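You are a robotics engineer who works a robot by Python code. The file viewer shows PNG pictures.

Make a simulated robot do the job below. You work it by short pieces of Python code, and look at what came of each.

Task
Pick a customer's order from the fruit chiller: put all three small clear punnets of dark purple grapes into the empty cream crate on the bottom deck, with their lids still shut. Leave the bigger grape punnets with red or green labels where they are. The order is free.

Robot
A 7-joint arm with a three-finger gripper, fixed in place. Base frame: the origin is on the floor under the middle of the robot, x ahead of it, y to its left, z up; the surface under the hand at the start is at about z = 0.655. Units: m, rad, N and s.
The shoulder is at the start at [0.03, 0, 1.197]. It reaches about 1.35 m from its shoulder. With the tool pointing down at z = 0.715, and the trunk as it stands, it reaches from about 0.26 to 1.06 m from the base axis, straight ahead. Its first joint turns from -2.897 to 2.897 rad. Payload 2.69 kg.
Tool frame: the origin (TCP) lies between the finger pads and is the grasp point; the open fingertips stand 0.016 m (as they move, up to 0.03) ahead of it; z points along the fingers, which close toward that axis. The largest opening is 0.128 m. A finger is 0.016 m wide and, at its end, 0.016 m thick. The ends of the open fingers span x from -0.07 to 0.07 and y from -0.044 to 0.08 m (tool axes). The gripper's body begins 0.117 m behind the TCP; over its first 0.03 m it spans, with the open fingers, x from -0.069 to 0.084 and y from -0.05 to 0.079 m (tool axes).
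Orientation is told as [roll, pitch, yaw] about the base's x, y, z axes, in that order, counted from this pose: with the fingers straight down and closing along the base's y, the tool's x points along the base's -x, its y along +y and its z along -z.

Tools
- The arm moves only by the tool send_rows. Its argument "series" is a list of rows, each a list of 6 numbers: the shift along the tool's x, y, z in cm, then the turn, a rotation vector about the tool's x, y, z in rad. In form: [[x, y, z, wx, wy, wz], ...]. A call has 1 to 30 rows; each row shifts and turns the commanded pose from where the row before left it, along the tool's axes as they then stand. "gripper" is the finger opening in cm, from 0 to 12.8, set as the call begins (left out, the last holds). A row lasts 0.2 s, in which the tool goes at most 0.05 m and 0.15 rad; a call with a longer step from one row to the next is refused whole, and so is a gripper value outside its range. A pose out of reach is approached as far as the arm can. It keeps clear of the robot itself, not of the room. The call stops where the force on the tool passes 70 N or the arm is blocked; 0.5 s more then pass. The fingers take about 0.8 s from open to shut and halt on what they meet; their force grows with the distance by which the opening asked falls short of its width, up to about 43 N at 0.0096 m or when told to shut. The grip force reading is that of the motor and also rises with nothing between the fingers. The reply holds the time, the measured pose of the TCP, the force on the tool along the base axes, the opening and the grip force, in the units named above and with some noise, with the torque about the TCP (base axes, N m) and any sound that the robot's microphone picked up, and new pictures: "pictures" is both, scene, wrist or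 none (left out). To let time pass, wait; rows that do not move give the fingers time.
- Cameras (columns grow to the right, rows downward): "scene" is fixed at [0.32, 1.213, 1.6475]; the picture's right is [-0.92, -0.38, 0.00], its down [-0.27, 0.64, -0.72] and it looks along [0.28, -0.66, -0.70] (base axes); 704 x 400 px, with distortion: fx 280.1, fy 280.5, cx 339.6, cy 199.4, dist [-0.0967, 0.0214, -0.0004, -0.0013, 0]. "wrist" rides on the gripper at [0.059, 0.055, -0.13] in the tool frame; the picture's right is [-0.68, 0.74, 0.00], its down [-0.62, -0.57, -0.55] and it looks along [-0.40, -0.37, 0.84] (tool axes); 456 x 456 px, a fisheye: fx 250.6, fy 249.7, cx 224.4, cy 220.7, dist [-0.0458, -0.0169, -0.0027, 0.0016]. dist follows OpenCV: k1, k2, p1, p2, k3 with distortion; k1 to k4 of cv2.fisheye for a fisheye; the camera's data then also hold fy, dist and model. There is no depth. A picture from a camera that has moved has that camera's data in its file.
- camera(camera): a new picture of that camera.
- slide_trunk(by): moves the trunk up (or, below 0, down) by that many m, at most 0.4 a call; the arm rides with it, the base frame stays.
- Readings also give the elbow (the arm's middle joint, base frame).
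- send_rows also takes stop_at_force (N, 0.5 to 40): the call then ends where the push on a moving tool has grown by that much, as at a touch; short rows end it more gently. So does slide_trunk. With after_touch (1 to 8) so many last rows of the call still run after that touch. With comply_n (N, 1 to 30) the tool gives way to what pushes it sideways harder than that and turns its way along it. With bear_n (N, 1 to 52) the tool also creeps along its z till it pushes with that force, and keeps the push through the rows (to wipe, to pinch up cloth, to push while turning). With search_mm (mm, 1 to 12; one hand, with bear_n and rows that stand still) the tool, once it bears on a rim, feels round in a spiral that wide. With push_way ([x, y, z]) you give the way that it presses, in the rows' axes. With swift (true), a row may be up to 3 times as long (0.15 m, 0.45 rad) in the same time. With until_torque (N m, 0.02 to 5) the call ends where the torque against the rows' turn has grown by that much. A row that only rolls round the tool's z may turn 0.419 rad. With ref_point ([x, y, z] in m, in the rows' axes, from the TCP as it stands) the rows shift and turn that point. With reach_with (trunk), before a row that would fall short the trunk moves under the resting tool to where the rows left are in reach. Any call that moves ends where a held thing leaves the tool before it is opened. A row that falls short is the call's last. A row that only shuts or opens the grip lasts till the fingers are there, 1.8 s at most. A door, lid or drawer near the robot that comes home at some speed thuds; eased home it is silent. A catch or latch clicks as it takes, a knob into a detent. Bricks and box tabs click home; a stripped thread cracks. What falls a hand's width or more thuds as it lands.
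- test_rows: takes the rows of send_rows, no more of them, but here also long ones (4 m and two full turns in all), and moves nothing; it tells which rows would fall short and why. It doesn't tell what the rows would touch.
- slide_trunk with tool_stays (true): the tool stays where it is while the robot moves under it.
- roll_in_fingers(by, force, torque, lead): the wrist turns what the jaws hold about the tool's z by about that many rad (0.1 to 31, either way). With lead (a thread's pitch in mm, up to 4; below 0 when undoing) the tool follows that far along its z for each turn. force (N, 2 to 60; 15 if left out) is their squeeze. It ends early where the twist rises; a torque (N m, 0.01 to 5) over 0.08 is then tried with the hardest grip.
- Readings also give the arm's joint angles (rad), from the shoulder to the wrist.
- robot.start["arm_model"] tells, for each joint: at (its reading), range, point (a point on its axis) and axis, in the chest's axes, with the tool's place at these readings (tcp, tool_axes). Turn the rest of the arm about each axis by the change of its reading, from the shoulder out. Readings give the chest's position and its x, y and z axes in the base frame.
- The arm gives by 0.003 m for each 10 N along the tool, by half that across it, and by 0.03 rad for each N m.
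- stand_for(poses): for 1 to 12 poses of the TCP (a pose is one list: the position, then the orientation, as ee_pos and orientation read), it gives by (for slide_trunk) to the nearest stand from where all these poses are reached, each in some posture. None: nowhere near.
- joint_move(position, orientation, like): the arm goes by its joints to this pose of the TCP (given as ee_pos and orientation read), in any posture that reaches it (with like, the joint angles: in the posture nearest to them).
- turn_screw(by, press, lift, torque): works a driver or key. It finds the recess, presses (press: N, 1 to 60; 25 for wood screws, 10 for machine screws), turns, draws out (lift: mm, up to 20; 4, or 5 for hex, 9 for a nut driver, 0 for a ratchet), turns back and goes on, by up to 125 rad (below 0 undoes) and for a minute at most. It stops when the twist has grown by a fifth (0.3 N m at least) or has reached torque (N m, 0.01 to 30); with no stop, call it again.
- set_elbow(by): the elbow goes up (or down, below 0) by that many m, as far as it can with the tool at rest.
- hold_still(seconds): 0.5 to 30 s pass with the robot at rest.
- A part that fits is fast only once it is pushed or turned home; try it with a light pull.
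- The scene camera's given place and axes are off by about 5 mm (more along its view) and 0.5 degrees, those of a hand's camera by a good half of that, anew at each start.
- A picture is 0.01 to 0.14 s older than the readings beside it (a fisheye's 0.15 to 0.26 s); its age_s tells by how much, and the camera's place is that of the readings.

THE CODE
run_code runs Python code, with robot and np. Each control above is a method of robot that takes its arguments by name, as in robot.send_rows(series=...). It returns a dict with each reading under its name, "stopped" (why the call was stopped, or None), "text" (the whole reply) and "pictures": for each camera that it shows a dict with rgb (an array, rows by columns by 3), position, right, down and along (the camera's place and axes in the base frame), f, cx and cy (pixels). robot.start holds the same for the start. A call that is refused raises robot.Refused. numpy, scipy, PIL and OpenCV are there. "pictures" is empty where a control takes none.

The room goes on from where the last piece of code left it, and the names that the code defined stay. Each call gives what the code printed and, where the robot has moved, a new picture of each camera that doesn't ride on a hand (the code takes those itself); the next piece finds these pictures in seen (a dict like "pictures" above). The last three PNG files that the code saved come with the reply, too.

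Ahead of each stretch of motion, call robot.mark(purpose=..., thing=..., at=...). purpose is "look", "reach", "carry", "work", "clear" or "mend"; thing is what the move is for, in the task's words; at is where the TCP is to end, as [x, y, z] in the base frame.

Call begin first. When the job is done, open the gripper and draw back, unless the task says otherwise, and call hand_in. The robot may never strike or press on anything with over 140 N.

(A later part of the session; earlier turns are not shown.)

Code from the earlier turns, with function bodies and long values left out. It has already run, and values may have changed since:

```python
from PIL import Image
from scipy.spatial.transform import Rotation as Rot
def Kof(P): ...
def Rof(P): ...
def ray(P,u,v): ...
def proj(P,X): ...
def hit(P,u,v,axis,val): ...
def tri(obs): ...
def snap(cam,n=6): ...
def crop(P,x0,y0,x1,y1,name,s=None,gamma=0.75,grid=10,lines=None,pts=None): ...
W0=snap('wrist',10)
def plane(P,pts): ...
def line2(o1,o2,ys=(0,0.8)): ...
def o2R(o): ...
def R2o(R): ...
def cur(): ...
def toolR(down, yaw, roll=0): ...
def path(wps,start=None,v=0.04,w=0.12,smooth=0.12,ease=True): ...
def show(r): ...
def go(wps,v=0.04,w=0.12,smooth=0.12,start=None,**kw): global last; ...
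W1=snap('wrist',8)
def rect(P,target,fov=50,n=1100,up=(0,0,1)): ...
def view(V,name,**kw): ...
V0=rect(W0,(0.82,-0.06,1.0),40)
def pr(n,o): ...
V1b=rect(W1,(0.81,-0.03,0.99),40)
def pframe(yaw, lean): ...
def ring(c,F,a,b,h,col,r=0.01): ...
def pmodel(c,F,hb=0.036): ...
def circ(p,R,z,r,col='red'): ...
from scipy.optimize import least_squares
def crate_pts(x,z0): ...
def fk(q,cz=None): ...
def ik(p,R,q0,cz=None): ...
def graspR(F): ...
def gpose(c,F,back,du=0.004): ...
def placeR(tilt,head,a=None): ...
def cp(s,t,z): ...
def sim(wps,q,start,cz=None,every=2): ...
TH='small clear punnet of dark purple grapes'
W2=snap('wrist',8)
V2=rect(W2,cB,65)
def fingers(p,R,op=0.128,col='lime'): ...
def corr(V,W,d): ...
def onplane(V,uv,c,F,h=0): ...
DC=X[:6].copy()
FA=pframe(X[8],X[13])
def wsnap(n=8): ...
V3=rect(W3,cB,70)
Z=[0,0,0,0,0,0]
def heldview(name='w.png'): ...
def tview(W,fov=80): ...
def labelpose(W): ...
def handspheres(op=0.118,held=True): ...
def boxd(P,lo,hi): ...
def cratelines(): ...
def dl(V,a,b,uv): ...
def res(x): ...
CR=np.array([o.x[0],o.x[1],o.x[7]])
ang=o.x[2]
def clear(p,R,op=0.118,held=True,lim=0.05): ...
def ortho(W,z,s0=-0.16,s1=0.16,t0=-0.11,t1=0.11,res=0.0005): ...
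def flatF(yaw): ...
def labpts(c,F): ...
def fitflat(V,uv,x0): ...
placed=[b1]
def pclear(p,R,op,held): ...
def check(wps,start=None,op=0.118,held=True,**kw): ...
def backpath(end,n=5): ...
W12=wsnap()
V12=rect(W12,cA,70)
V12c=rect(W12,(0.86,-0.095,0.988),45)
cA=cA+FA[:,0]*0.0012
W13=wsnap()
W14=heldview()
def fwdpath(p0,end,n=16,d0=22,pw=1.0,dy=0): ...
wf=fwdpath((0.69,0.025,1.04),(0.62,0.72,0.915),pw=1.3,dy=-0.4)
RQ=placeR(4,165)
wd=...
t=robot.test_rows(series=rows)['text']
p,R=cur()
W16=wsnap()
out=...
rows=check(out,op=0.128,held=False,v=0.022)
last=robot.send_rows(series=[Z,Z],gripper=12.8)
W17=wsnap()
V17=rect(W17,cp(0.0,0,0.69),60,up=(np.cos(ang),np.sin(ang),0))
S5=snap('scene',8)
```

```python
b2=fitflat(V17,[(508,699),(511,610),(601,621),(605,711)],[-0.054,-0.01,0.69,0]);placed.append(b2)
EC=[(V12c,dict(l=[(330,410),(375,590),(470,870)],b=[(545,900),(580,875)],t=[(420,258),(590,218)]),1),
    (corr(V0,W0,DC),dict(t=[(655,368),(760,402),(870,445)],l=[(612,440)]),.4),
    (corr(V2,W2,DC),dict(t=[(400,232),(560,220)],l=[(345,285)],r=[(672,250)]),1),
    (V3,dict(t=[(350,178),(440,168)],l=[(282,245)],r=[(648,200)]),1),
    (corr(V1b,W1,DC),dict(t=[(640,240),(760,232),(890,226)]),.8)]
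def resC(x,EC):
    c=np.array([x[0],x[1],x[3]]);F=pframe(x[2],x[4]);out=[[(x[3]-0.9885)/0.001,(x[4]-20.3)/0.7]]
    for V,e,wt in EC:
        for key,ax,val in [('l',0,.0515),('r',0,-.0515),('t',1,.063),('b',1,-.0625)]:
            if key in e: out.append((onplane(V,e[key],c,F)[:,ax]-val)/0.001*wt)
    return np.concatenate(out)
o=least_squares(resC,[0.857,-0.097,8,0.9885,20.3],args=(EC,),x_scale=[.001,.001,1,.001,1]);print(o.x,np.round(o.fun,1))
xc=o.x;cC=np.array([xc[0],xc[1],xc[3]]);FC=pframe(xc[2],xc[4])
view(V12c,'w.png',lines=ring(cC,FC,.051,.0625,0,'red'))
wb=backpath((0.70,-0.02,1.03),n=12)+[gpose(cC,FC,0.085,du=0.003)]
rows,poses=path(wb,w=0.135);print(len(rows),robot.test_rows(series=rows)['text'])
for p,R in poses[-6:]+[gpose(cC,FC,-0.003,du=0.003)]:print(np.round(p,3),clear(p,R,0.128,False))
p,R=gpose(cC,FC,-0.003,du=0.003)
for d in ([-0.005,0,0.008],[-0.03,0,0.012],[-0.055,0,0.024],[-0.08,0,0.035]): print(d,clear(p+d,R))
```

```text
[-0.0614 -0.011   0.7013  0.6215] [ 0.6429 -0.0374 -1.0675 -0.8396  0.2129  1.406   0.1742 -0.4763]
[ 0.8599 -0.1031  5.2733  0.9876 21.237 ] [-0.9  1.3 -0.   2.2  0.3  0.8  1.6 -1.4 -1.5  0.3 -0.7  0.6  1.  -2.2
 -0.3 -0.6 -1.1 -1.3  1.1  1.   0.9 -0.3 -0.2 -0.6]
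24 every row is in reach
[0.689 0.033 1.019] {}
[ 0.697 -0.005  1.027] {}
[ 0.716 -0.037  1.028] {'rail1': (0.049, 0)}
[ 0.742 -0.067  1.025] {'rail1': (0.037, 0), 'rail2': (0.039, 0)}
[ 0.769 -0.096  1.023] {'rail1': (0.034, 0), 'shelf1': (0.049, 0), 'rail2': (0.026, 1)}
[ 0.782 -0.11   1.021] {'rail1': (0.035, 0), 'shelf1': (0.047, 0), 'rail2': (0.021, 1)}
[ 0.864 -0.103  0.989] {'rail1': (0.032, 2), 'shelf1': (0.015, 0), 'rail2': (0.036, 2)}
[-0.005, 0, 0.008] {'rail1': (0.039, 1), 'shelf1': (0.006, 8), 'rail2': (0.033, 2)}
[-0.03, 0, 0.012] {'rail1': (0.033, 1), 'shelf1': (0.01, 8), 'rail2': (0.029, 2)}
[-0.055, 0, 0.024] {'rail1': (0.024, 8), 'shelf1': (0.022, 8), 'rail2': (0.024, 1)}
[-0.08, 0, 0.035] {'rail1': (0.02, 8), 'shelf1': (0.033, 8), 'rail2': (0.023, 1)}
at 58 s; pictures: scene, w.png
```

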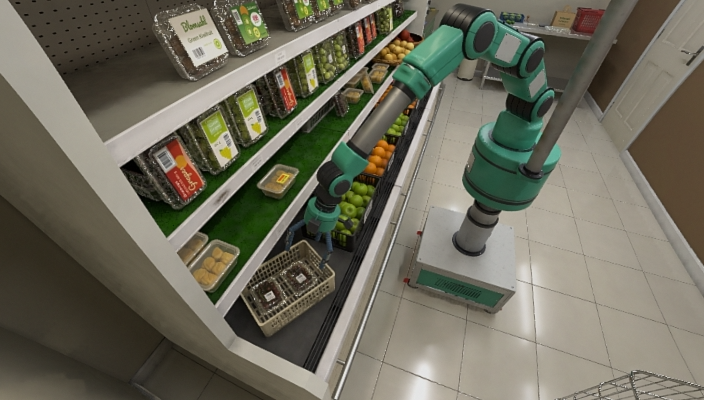

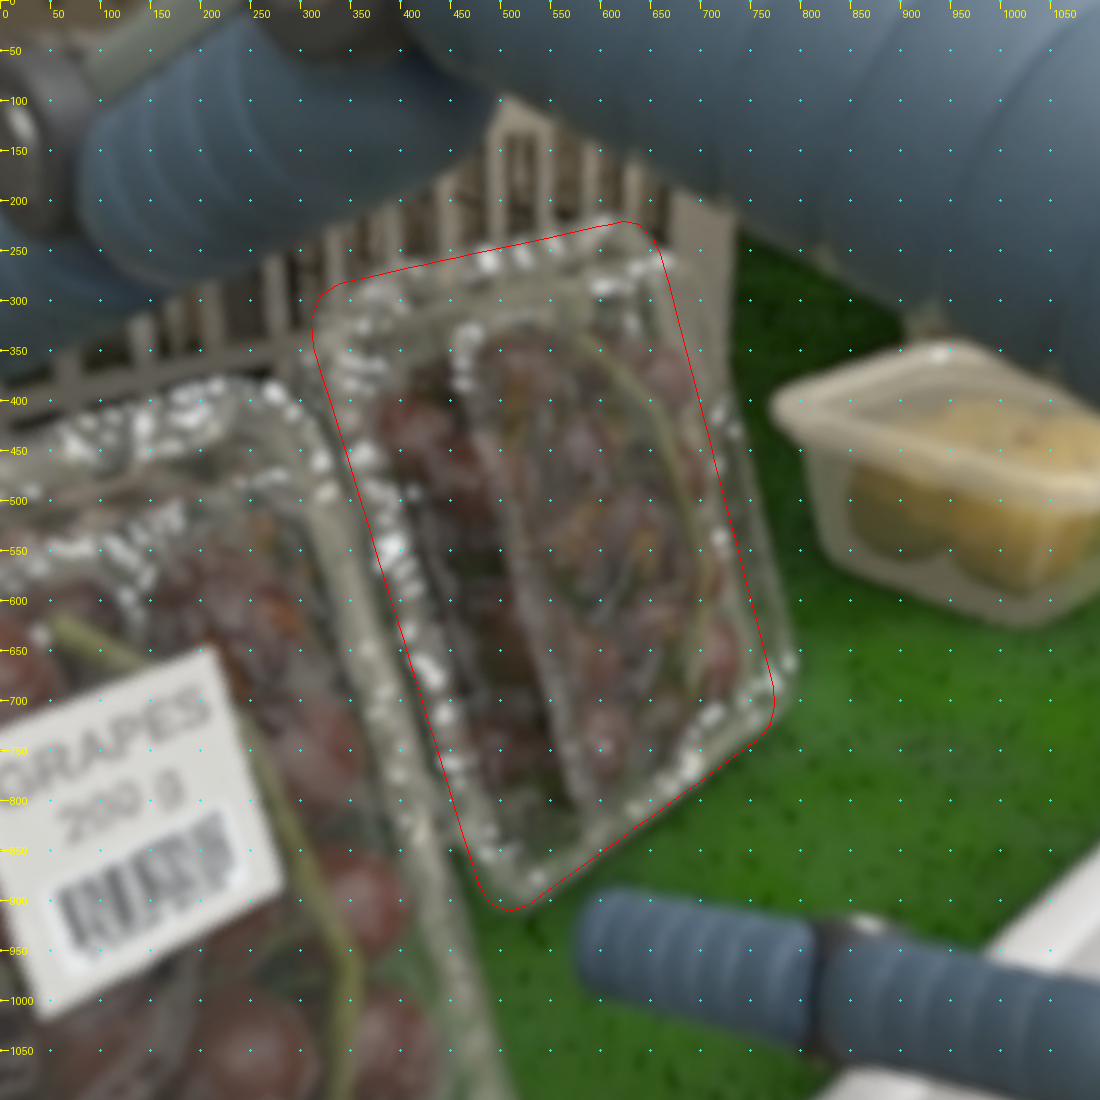

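```python
def backpath(end,n=12,dy=0):
    p,R=cur(); wps=[]
    r0=Rot.from_matrix(toolR(70,np.degrees(np.arctan2(p[1],p[0]-0.03)),0).T@R).as_rotvec()[2]
    for f in np.linspace(0,1,n+1)[1:]:
        q=p+f*(np.array(end)-p); q[0]-=0.03*np.sin(np.pi*f)
        wps.append((q,toolR(70+f*(25-70),dy+np.degrees(np.arctan2(q[1],q[0]-0.03)),np.degrees(r0)*(1-f)+90*f)))
    return wps
FC=pframe(xc[2],20.5)
pre=(gpose(cC,FC,0.125,du=-0.008))
ok=[]
for dy in (-0.6,-0.3,0,0.3,0.6):
    wb=backpath((0.69,0.03,1.02),dy=dy)+[pre]
    rows,poses=path(wb,w=0.135);t=robot.test_rows(series=rows)['text'];print(dy,len(rows),t[:80])
    if t.startswith('every'): ok.append(dy)
dy=ok[len(ok)//2]
robot.mark(purpose='reach',thing=TH,at=list(map(float,gpose(cC,FC,-0.003)[0])))
go(backpath((0.69,0.03,1.02),dy=dy)+[pre],w=0.135);print(last['text'])
W18=wsnap();V18=rect(W18,cC,45);p,R=cur();print(FC.T@(p-cC))
view(V18,'w.png');view(V18,'w2.png',lines=ring(cC,FC,.051,.0625,0,'red'))
```

```text
-0.6 24 every row is in reach
-0.3 24 every row is in reach
0 24 every row is in reach
0.3 24 every row is in reach
0.6 24 would fall short: row 11 (row 11: joint 3 at its end (1 is at the shoulder); sho
{'stopped': None, 'time': 63.9, 'ee_pos': [0.7425, -0.1126, 1.026], 'orientation': [1.202, -0.002, -1.476], 'ft_force': [-1.3, 0.3, 0.4], 'wrist_torque': [-0.01, -0.01, -0.04], 'opening': 0.1279, 'grip_force': 0.1, 'joint angles': [0.291, 0.164, 0.763, 1.943, -0.443, -0.953, 1.691], 'elbow': [0.3089, -0.0831, 1.6032]}
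time: 63.9
ee_pos: [0.7425, -0.1126, 1.026]
orientation: [1.202, -0.002, -1.476]
ft_force: [-1.3, 0.3, 0.4]
wrist_torque: [-0.01, -0.01, -0.04]
opening: 0.1279
grip_force: 0.1
joint angles: [0.291, 0.164, 0.763, 1.943, -0.443, -0.953, 1.691]
elbow: [0.3089, -0.0831, 1.6032]
joints allow a turn about the tool's z of: [1.222, -4.887]
trunk travel left (down, up): [-0.15, 0.2]
chest position: [-0.0001, 0.0005, 1.2025]
chest axes: [[1.0, -0.0001, -0.0001], [0.0001, 1.0, 0.0], [0.0001, 0.0, 1.0]]
[ 0.0013 -0.0053  0.1238]
at 64 s; pictures: scene, w.png, w2.png
```

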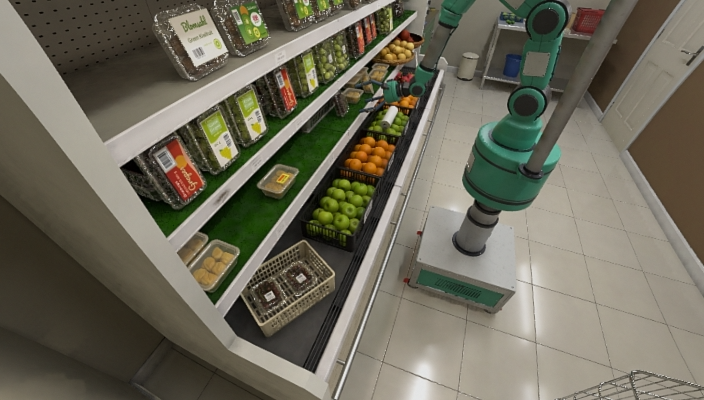

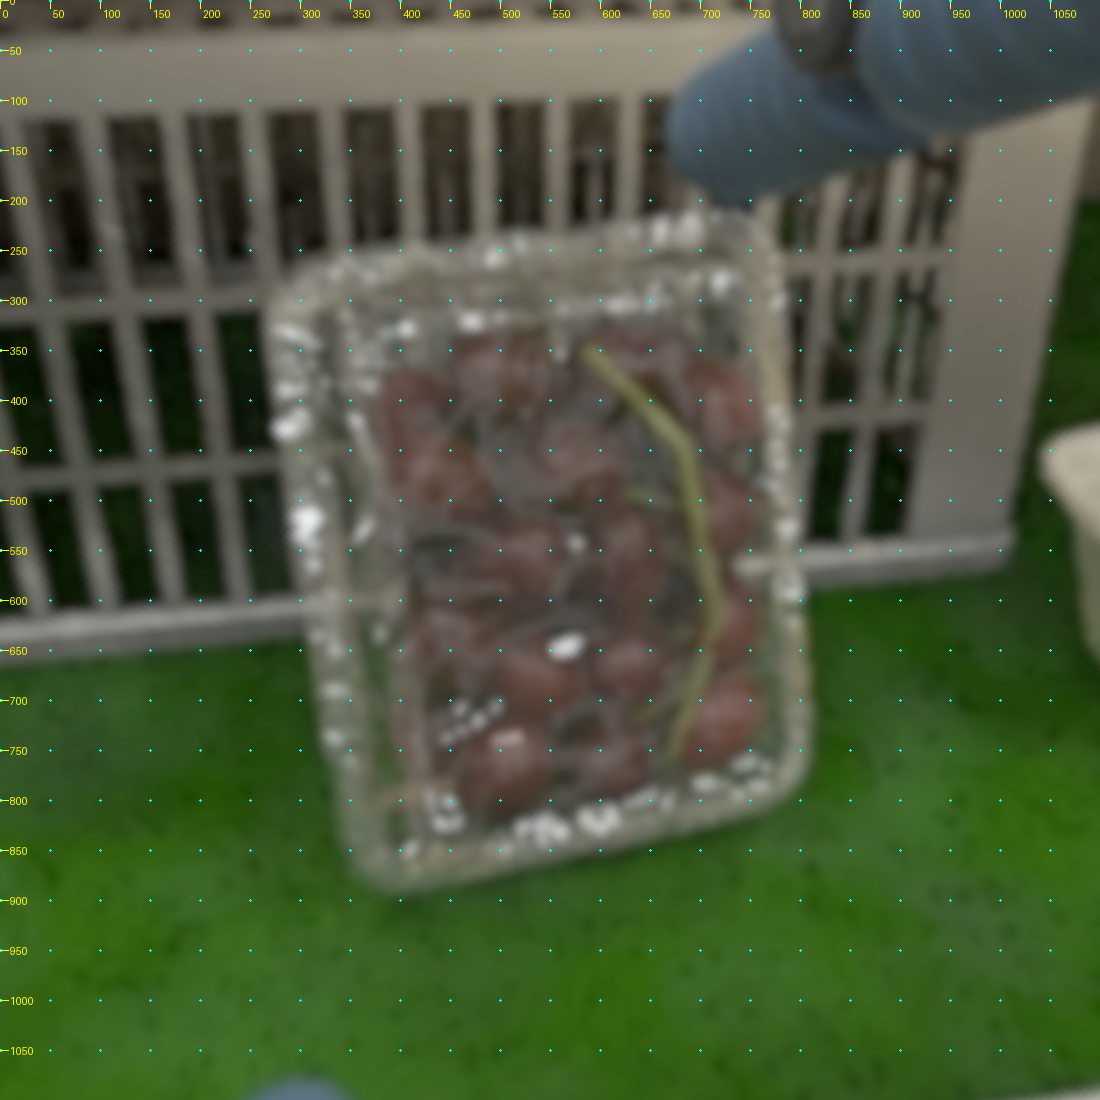

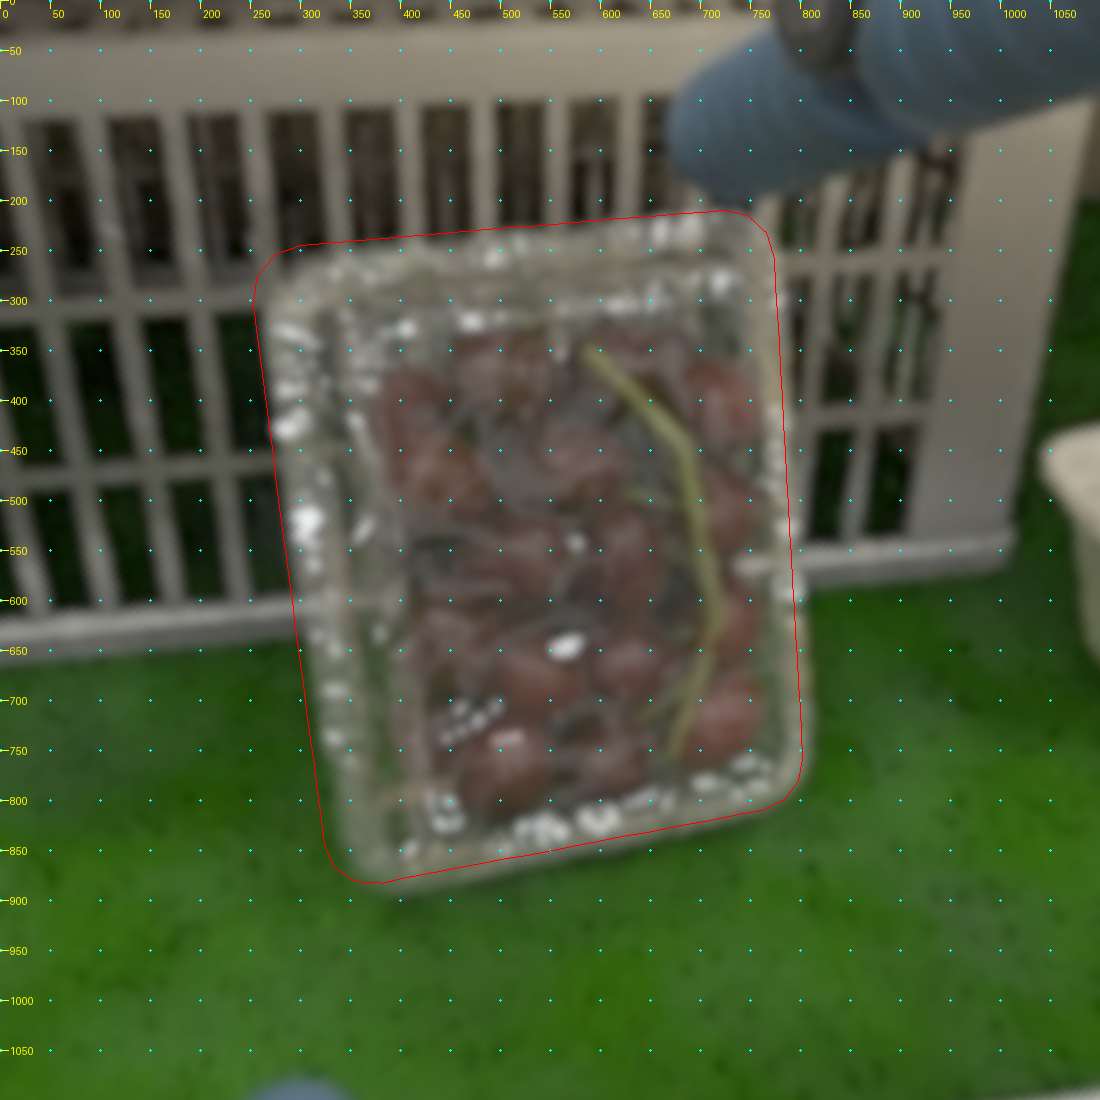

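```python
EC2=[(V,e,w*0.5) for V,e,w in EC]+[(V18,dict(l=[(263,330),(295,580),(338,840)],r=[(783,280),(800,520),(814,730)],b=[(420,890),(600,850),(760,813)],t=[(340,252),(520,230),(700,211)]),1.2)]
o=least_squares(resC,xc,args=(EC2,),x_scale=[.001,.001,1,.001,1]);print(o.x,np.round(o.fun,1))
xc=o.x;cC=np.array([xc[0],xc[1],xc[3]]);FC=pframe(xc[2],xc[4])
go([gpose(cC,FC,0.028,du=0.004)],v=0.02)
W19=wsnap(); V19=rect(W19,cC,65); p,R=cur(); print(FC.T@(p-cC))
view(V19,'w.png');view(V19,'w2.png',lines=ring(cC,FC,.0505,.0625,0,'red')+fingers(p+R[:,2]*0.028,R))
```

```text
[ 0.8593 -0.1049  6.3737  0.9869 21.0792] [-1.6  1.1  1.3  2.5  1.7  0.9  1.1  0.2  0.   0.3 -0.   0.6  0.6 -0.3
  0.5  0.2 -0.2  0.1  1.2  1.   0.9  0.2  0.2 -0.  -0.4  0.2 -1.3 -0.3
 -0.5 -0.6 -1.5 -0.2  0.4 -1.4 -0.8  0.3]
{'stopped': None, 'time': 65.5, 'ee_pos': [0.8346, -0.1069, 1.0016], 'orientation': [1.212, 0.002, -1.457], 'ft_force': [0.1, 0.0, -0.2], 'wrist_torque': [-0.04, -0.02, -0.02], 'opening': 0.1279, 'grip_force': 0.0, 'joint angles': [0.246, 0.321, 0.728, 1.752, -0.435, -0.895, 1.721], 'elbow': [0.3673, -0.0858, 1.5654]}
[0.0007 0.0048 0.0284]
at 65 s; pictures: scene, w.png, w2.png
```

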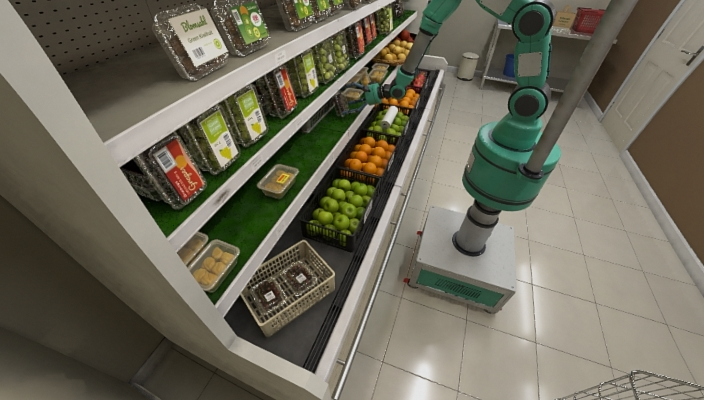

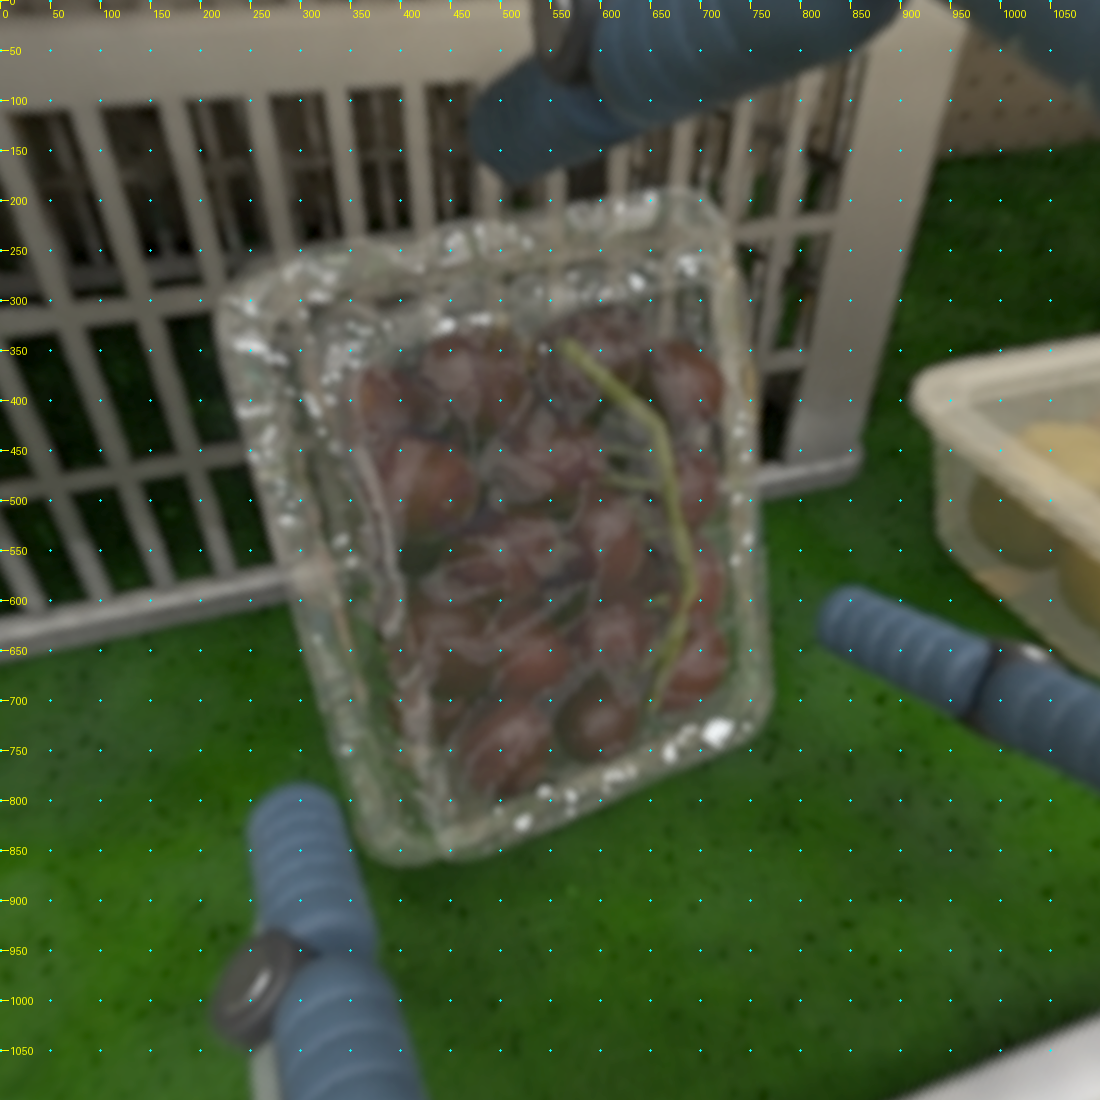

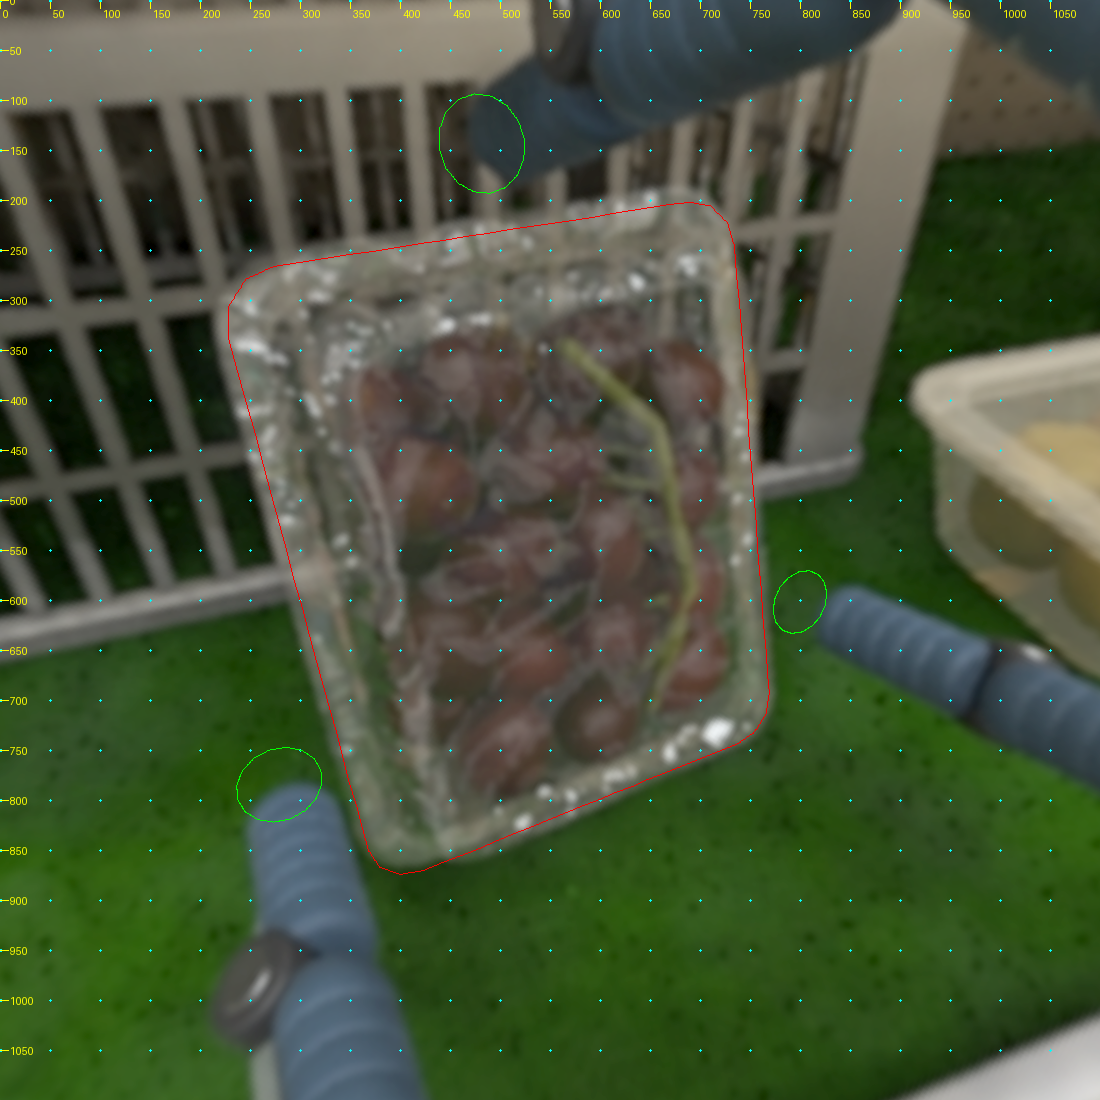

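```python
def fitrim(V,e,c,F):
    def r(x):
        out=[]
        for key,ax,val in [('l',0,.0515),('r',0,-.0515),('t',1,.063),('b',1,-.0625)]:
            if key in e: out.append((onplane(V,e[key],c+F@x,F)[:,ax]-val)/0.001)
        return np.concatenate(out)
    o=least_squares(r,np.zeros(3),x_scale=.001);return o.x,np.round(o.fun,1)
print(fitrim(V19,dict(l=[(216,340),(280,570),(352,820)],r=[(735,240),(752,430),(773,690)],t=[(290,250),(470,222),(660,188)],b=[(410,866)]),cC,FC))
print(fitrim(V12,dict(l=[(248,370),(300,570),(362,790)],r=[(716,280),(730,480),(745,680)],t=[(310,280),(490,254),(660,227)],b=[(410,830)]),cA-FA[:,0]*0.0012,FA))
a,b=tview(W12)['rgb'],tview(W19)['rgb']
Image.fromarray(np.concatenate([x[120:850,200:780] for x in (a,b,np.dstack([a[...,1],b[...,1],b[...,1]]))],1)).save('w.png')
```

```text
(array([0.0006, 0.0021, 0.0005]), array([ 0.4,  0.3, -0.2,  0.4, -0.3, -0.7, -0.6, -0.4,  0.6,  0.4]))
(array([ 0.0012,  0.0018, -0.0018]), array([ 0.3,  0.8,  0.5, -0.3, -0.4, -0.8, -0.5, -0.6, -0.2,  1.3]))
at 65 s; pictures: w.png
```

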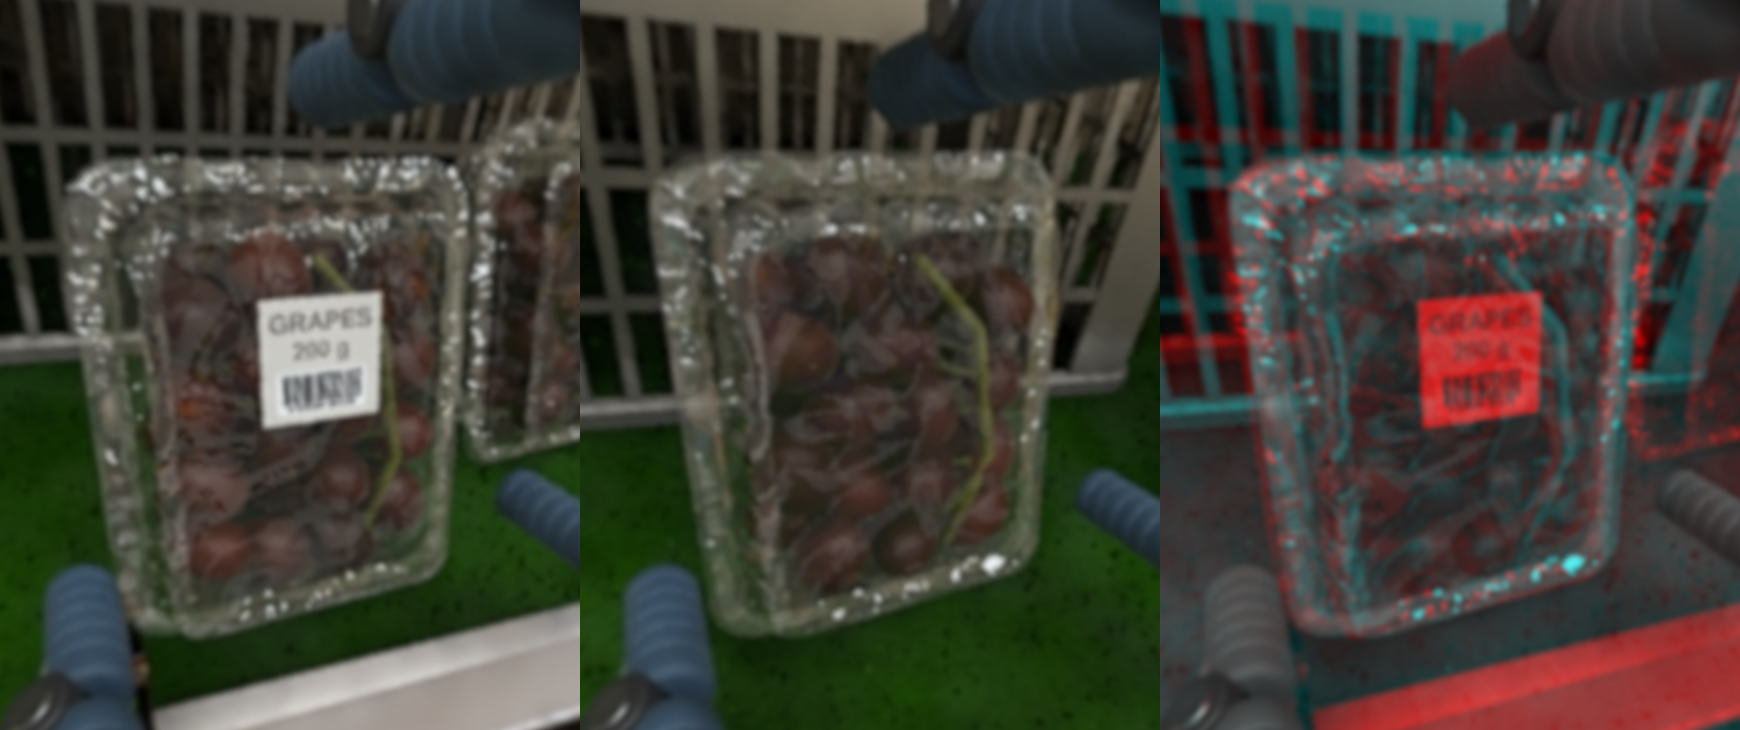

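```python
p,R=cur()
go([(p+R@[-0.0012,0,0.008],R),(p+R@[-0.0013,-0.0003,0.031],R)],v=0.006,smooth=0)
W20=wsnap();p,R=cur(); print(FC.T@(p-cC))
a,b=tview(W14)['rgb'],tview(W20)['rgb']
Image.fromarray(np.concatenate([x[120:850,200:780] for x in (a,b,np.dstack([a[...,1],b[...,1],b[...,1]]))],1)).save('w.png')
```

```text
{'stopped': None, 'time': 67.2, 'ee_pos': [0.8624, -0.1068, 0.9899], 'orientation': [1.212, 0.002, -1.457], 'ft_force': [0.5, -0.6, 0.0], 'wrist_torque': [-0.01, 0.01, -0.02], 'opening': 0.1279, 'grip_force': 0.1, 'joint angles': [0.23, 0.374, 0.714, 1.691, -0.422, -0.873, 1.728], 'elbow': [0.3852, -0.0823, 1.5496]}
[-0.0023  0.0038 -0.0016]
at 67 s; pictures: scene, w.png
```

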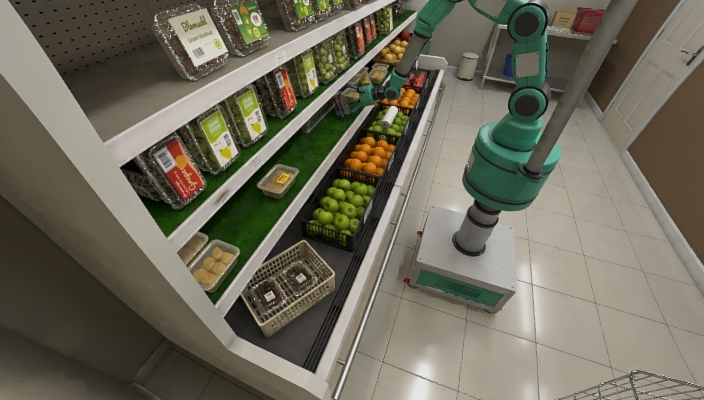

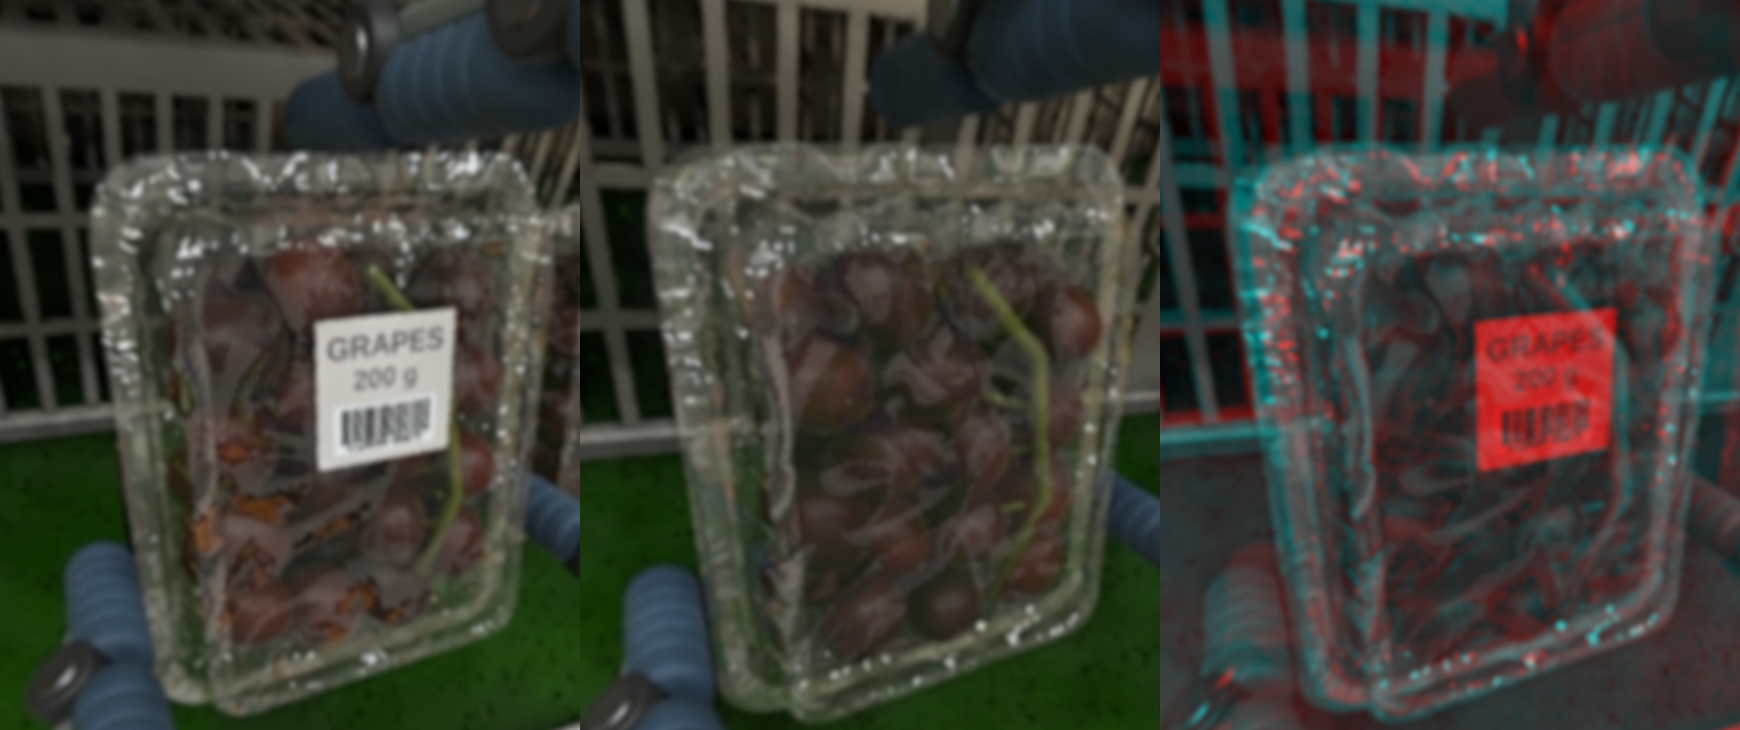

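```python
a,b,c=tview(W13)['rgb'],tview(W20)['rgb'],tview(W14)['rgb']
Image.fromarray(np.concatenate([x[120:850,200:780] for x in (a,np.dstack([a[...,1],b[...,1],b[...,1]]),np.dstack([a[...,1],c[...,1],c[...,1]]))],1)).save('w.png')
Image.fromarray(np.concatenate([ortho(W,0.69,res=0.0004) for W in (W17,S5)],1)).save('w2.png')
```

```text
at 67 s; pictures: w.png, w2.png
```

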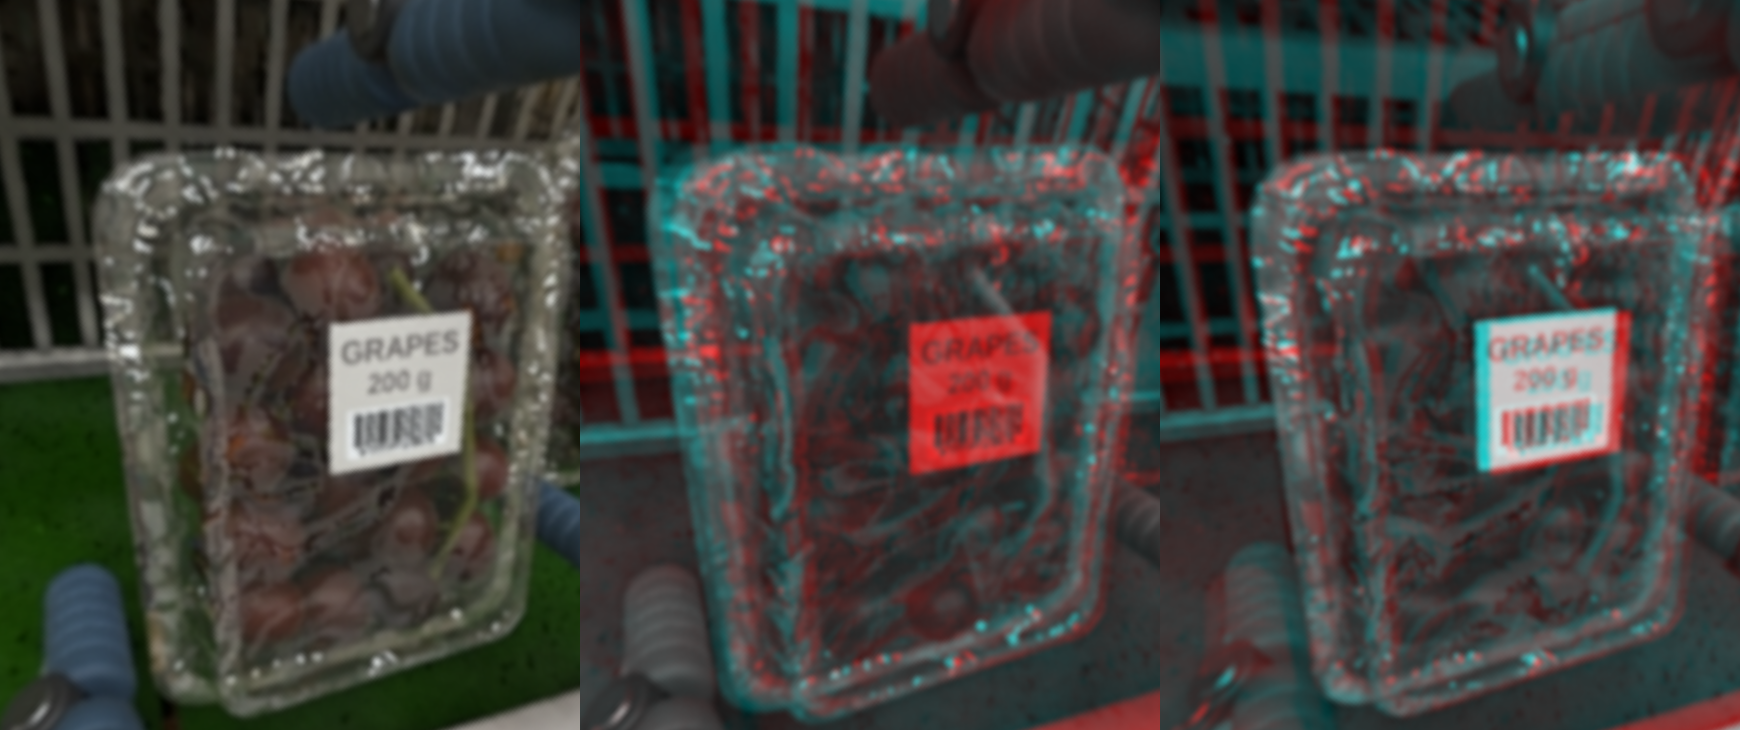

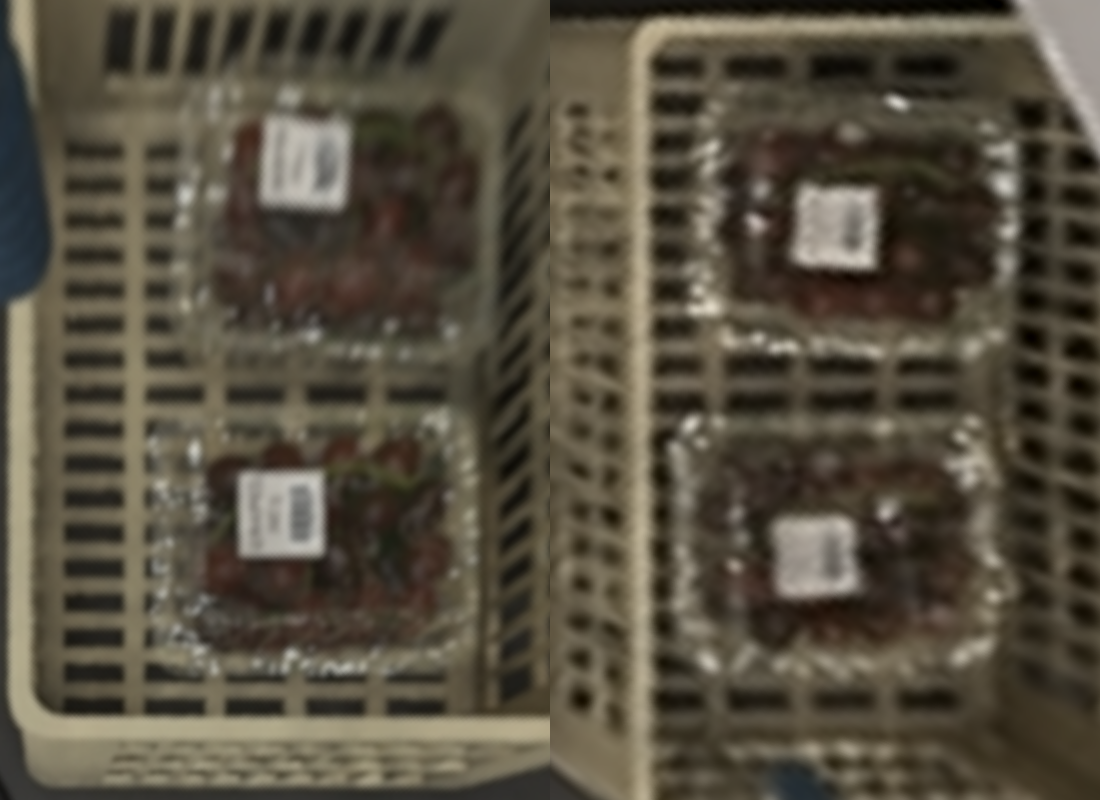

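```python
last=robot.send_rows(series=[[0.08,0.0,0,0,0,0],Z,Z],gripper=11.3); show(last)
robot.mark(purpose='carry',thing=TH,at=list(map(float,cp(-0.056,-0.008,0.755))))
p,R=cur()
if last['grip_force']>10:
    go([(p+[-0.004,0,0.012],R),(p+[-0.03,-0.003,0.022],R)],v=0.011,smooth=0.05)
W21=wsnap();print(clear(*cur()))
a,b=tview(W14)['rgb'],tview(W21)['rgb']
Image.fromarray(np.concatenate([x[120:850,200:780] for x in (a,b,np.dstack([a[...,1],b[...,1],b[...,1]]))],1)).save('w.png')
```

```text
{'stopped': None, 'time': 68.6, 'ee_pos': [0.8628, -0.1069, 0.9907], 'orientation': [1.212, -0.002, -1.458], 'ft_force': [0.2, -3.2, 3.3], 'wrist_torque': [-0.03, -0.01, -0.03], 'opening': 0.1168, 'grip_force': 17.8, 'joint angles': [0.232, 0.372, 0.714, 1.691, -0.421, -0.873, 1.726], 'elbow': [0.383, -0.0826, 1.5472]}
{'stopped': None, 'time': 70.0, 'ee_pos': [0.8327, -0.1088, 1.0124], 'orientation': [1.211, 0.0, -1.458], 'ft_force': [-0.7, 0.5, -3.2], 'wrist_torque': [0.01, 0.02, 0.02], 'opening': 0.1163, 'grip_force': 15.3, 'joint angles': [0.248, 0.298, 0.721, 1.766, -0.44, -0.881, 1.73], 'elbow': [0.3581, -0.0822, 1.5711]}
{'rail1': (0.042, 1), 'shelf1': (0.021, 8), 'rail2': (0.018, 2)}
at 70 s; pictures: scene, w.png
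```

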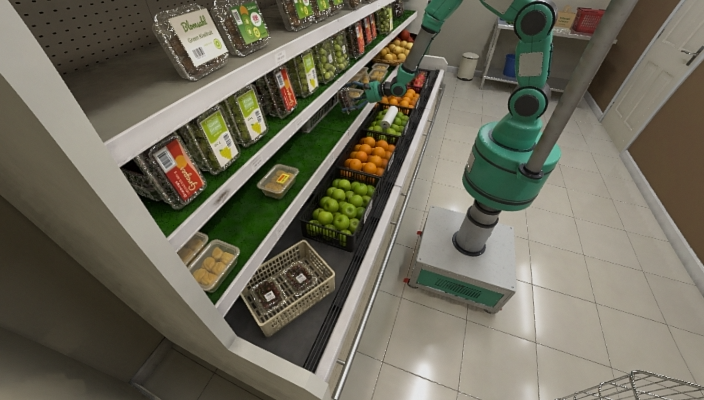

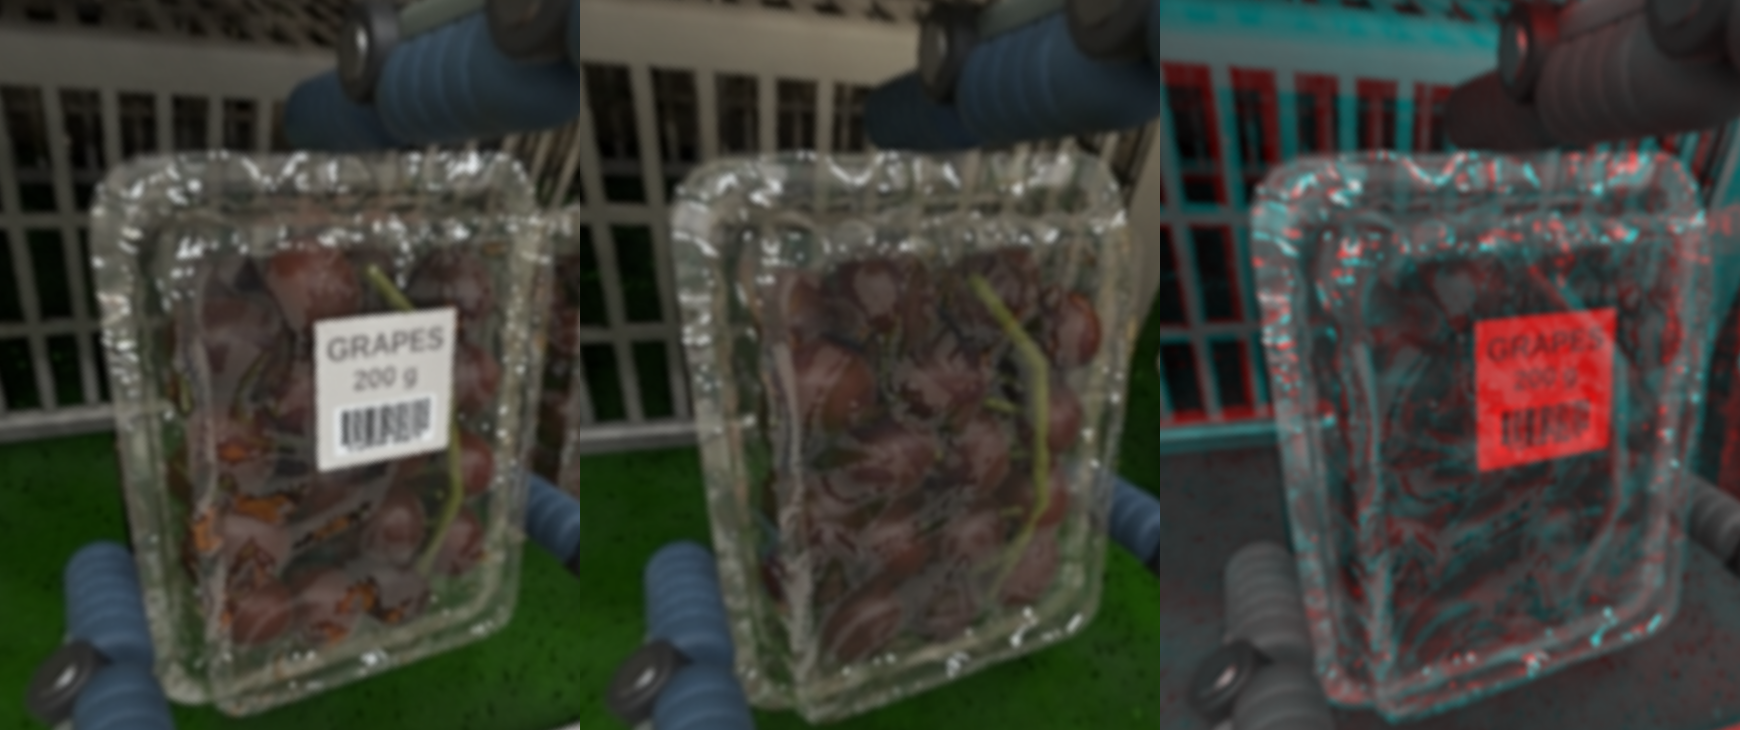

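```python
p,R=cur()
def mk(dy): return [((0.785,-0.112,1.028),R),((0.715,-0.112,1.04),toolR(21,1,90))]+fwdpath((0.685,-0.04,1.04),(0.62,0.72,0.915),pw=1.3,dy=dy)
ok=[]
for dy in (-1.2,-0.8,-0.4,0,0.4):
    rows,poses=path(mk(dy),v=0.037,w=0.125); t=robot.test_rows(series=rows[:30])['text'];print(dy,len(rows),t[:70])
    if t.startswith('every'): ok.append(dy)
for a,B in poses[:6]: print(np.round(a,3),clear(a,B))
m=min(min([v[0] for v in clear(a,B).values()]+[1]) for a,B in poses);print(m)
if -0.4 in ok and m>0.012:
    go(mk(-0.4),v=0.037,w=0.125);print(last['text'])
    W22=wsnap()
    a,b=tview(W21)['rgb'],tview(W22)['rgb']
    Image.fromarray(np.concatenate([x[120:850,200:780] for x in (a,b)],1)).save('w.png')
```

```text
-1.2 29 would fall short: row 22, 24, 25, 26, 27, 28, 29 (row 22: the arm can'
-0.8 29 would fall short: row 22 (row 22: the arm can't take that pose from th
-0.4 29 every row is in reach
0 29 every row is in reach
0.4 29 every row is in reach
[ 0.816 -0.11   1.018] {'rail1': (0.032, 8), 'shelf1': (0.027, 8), 'rail2': (0.017, 1)}
[ 0.781 -0.112  1.028] {'rail1': (0.023, 8), 'shelf1': (0.037, 8), 'rail2': (0.02, 1)}
[ 0.746 -0.112  1.035] {'rail1': (0.028, 8), 'shelf1': (0.043, 8), 'rail2': (0.034, 0)}
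[ 0.716 -0.105  1.039] {'rail1': (0.035, 8)}
[ 0.7   -0.075  1.04 ] {'rail1': (0.043, 8)}
[ 0.687 -0.042  1.039] {}
0.017
{'stopped': None, 'time': 77.1, 'ee_pos': [0.6231, 0.7233, 0.9154], 'orientation': [-0.019, -0.24, 0.977], 'ft_force': [-1.3, -1.0, -1.9], 'wrist_torque': [0.02, 0.01, 0.0], 'opening': 0.1163, 'grip_force': 14.4, 'joint angles': [-0.881, 0.778, 0.293, 1.225, 0.007, 0.6, -0.098], 'elbow': [0.3186, 0.3525, 1.4928]}
time: 77.1
ee_pos: [0.6231, 0.7233, 0.9154]
orientation: [-0.019, -0.24, 0.977]
ft_force: [-1.3, -1.0, -1.9]
wrist_torque: [0.02, 0.01, 0.0]
opening: 0.1163
grip_force: 14.4
joint angles: [-0.881, 0.778, 0.293, 1.225, 0.007, 0.6, -0.098]
elbow: [0.3186, 0.3525, 1.4928]
joints allow a turn about the tool's z of: [2.967, -2.793]
trunk travel left (down, up): [-0.15, 0.2]
chest position: [0.0, 0.0009, 1.2026]
chest axes: [[1.0, -0.0001, -0.0001], [0.0001, 1.0, -0.0003], [0.0001, 0.0003, 1.0]]
at 77 s; pictures: scene, w.png
```

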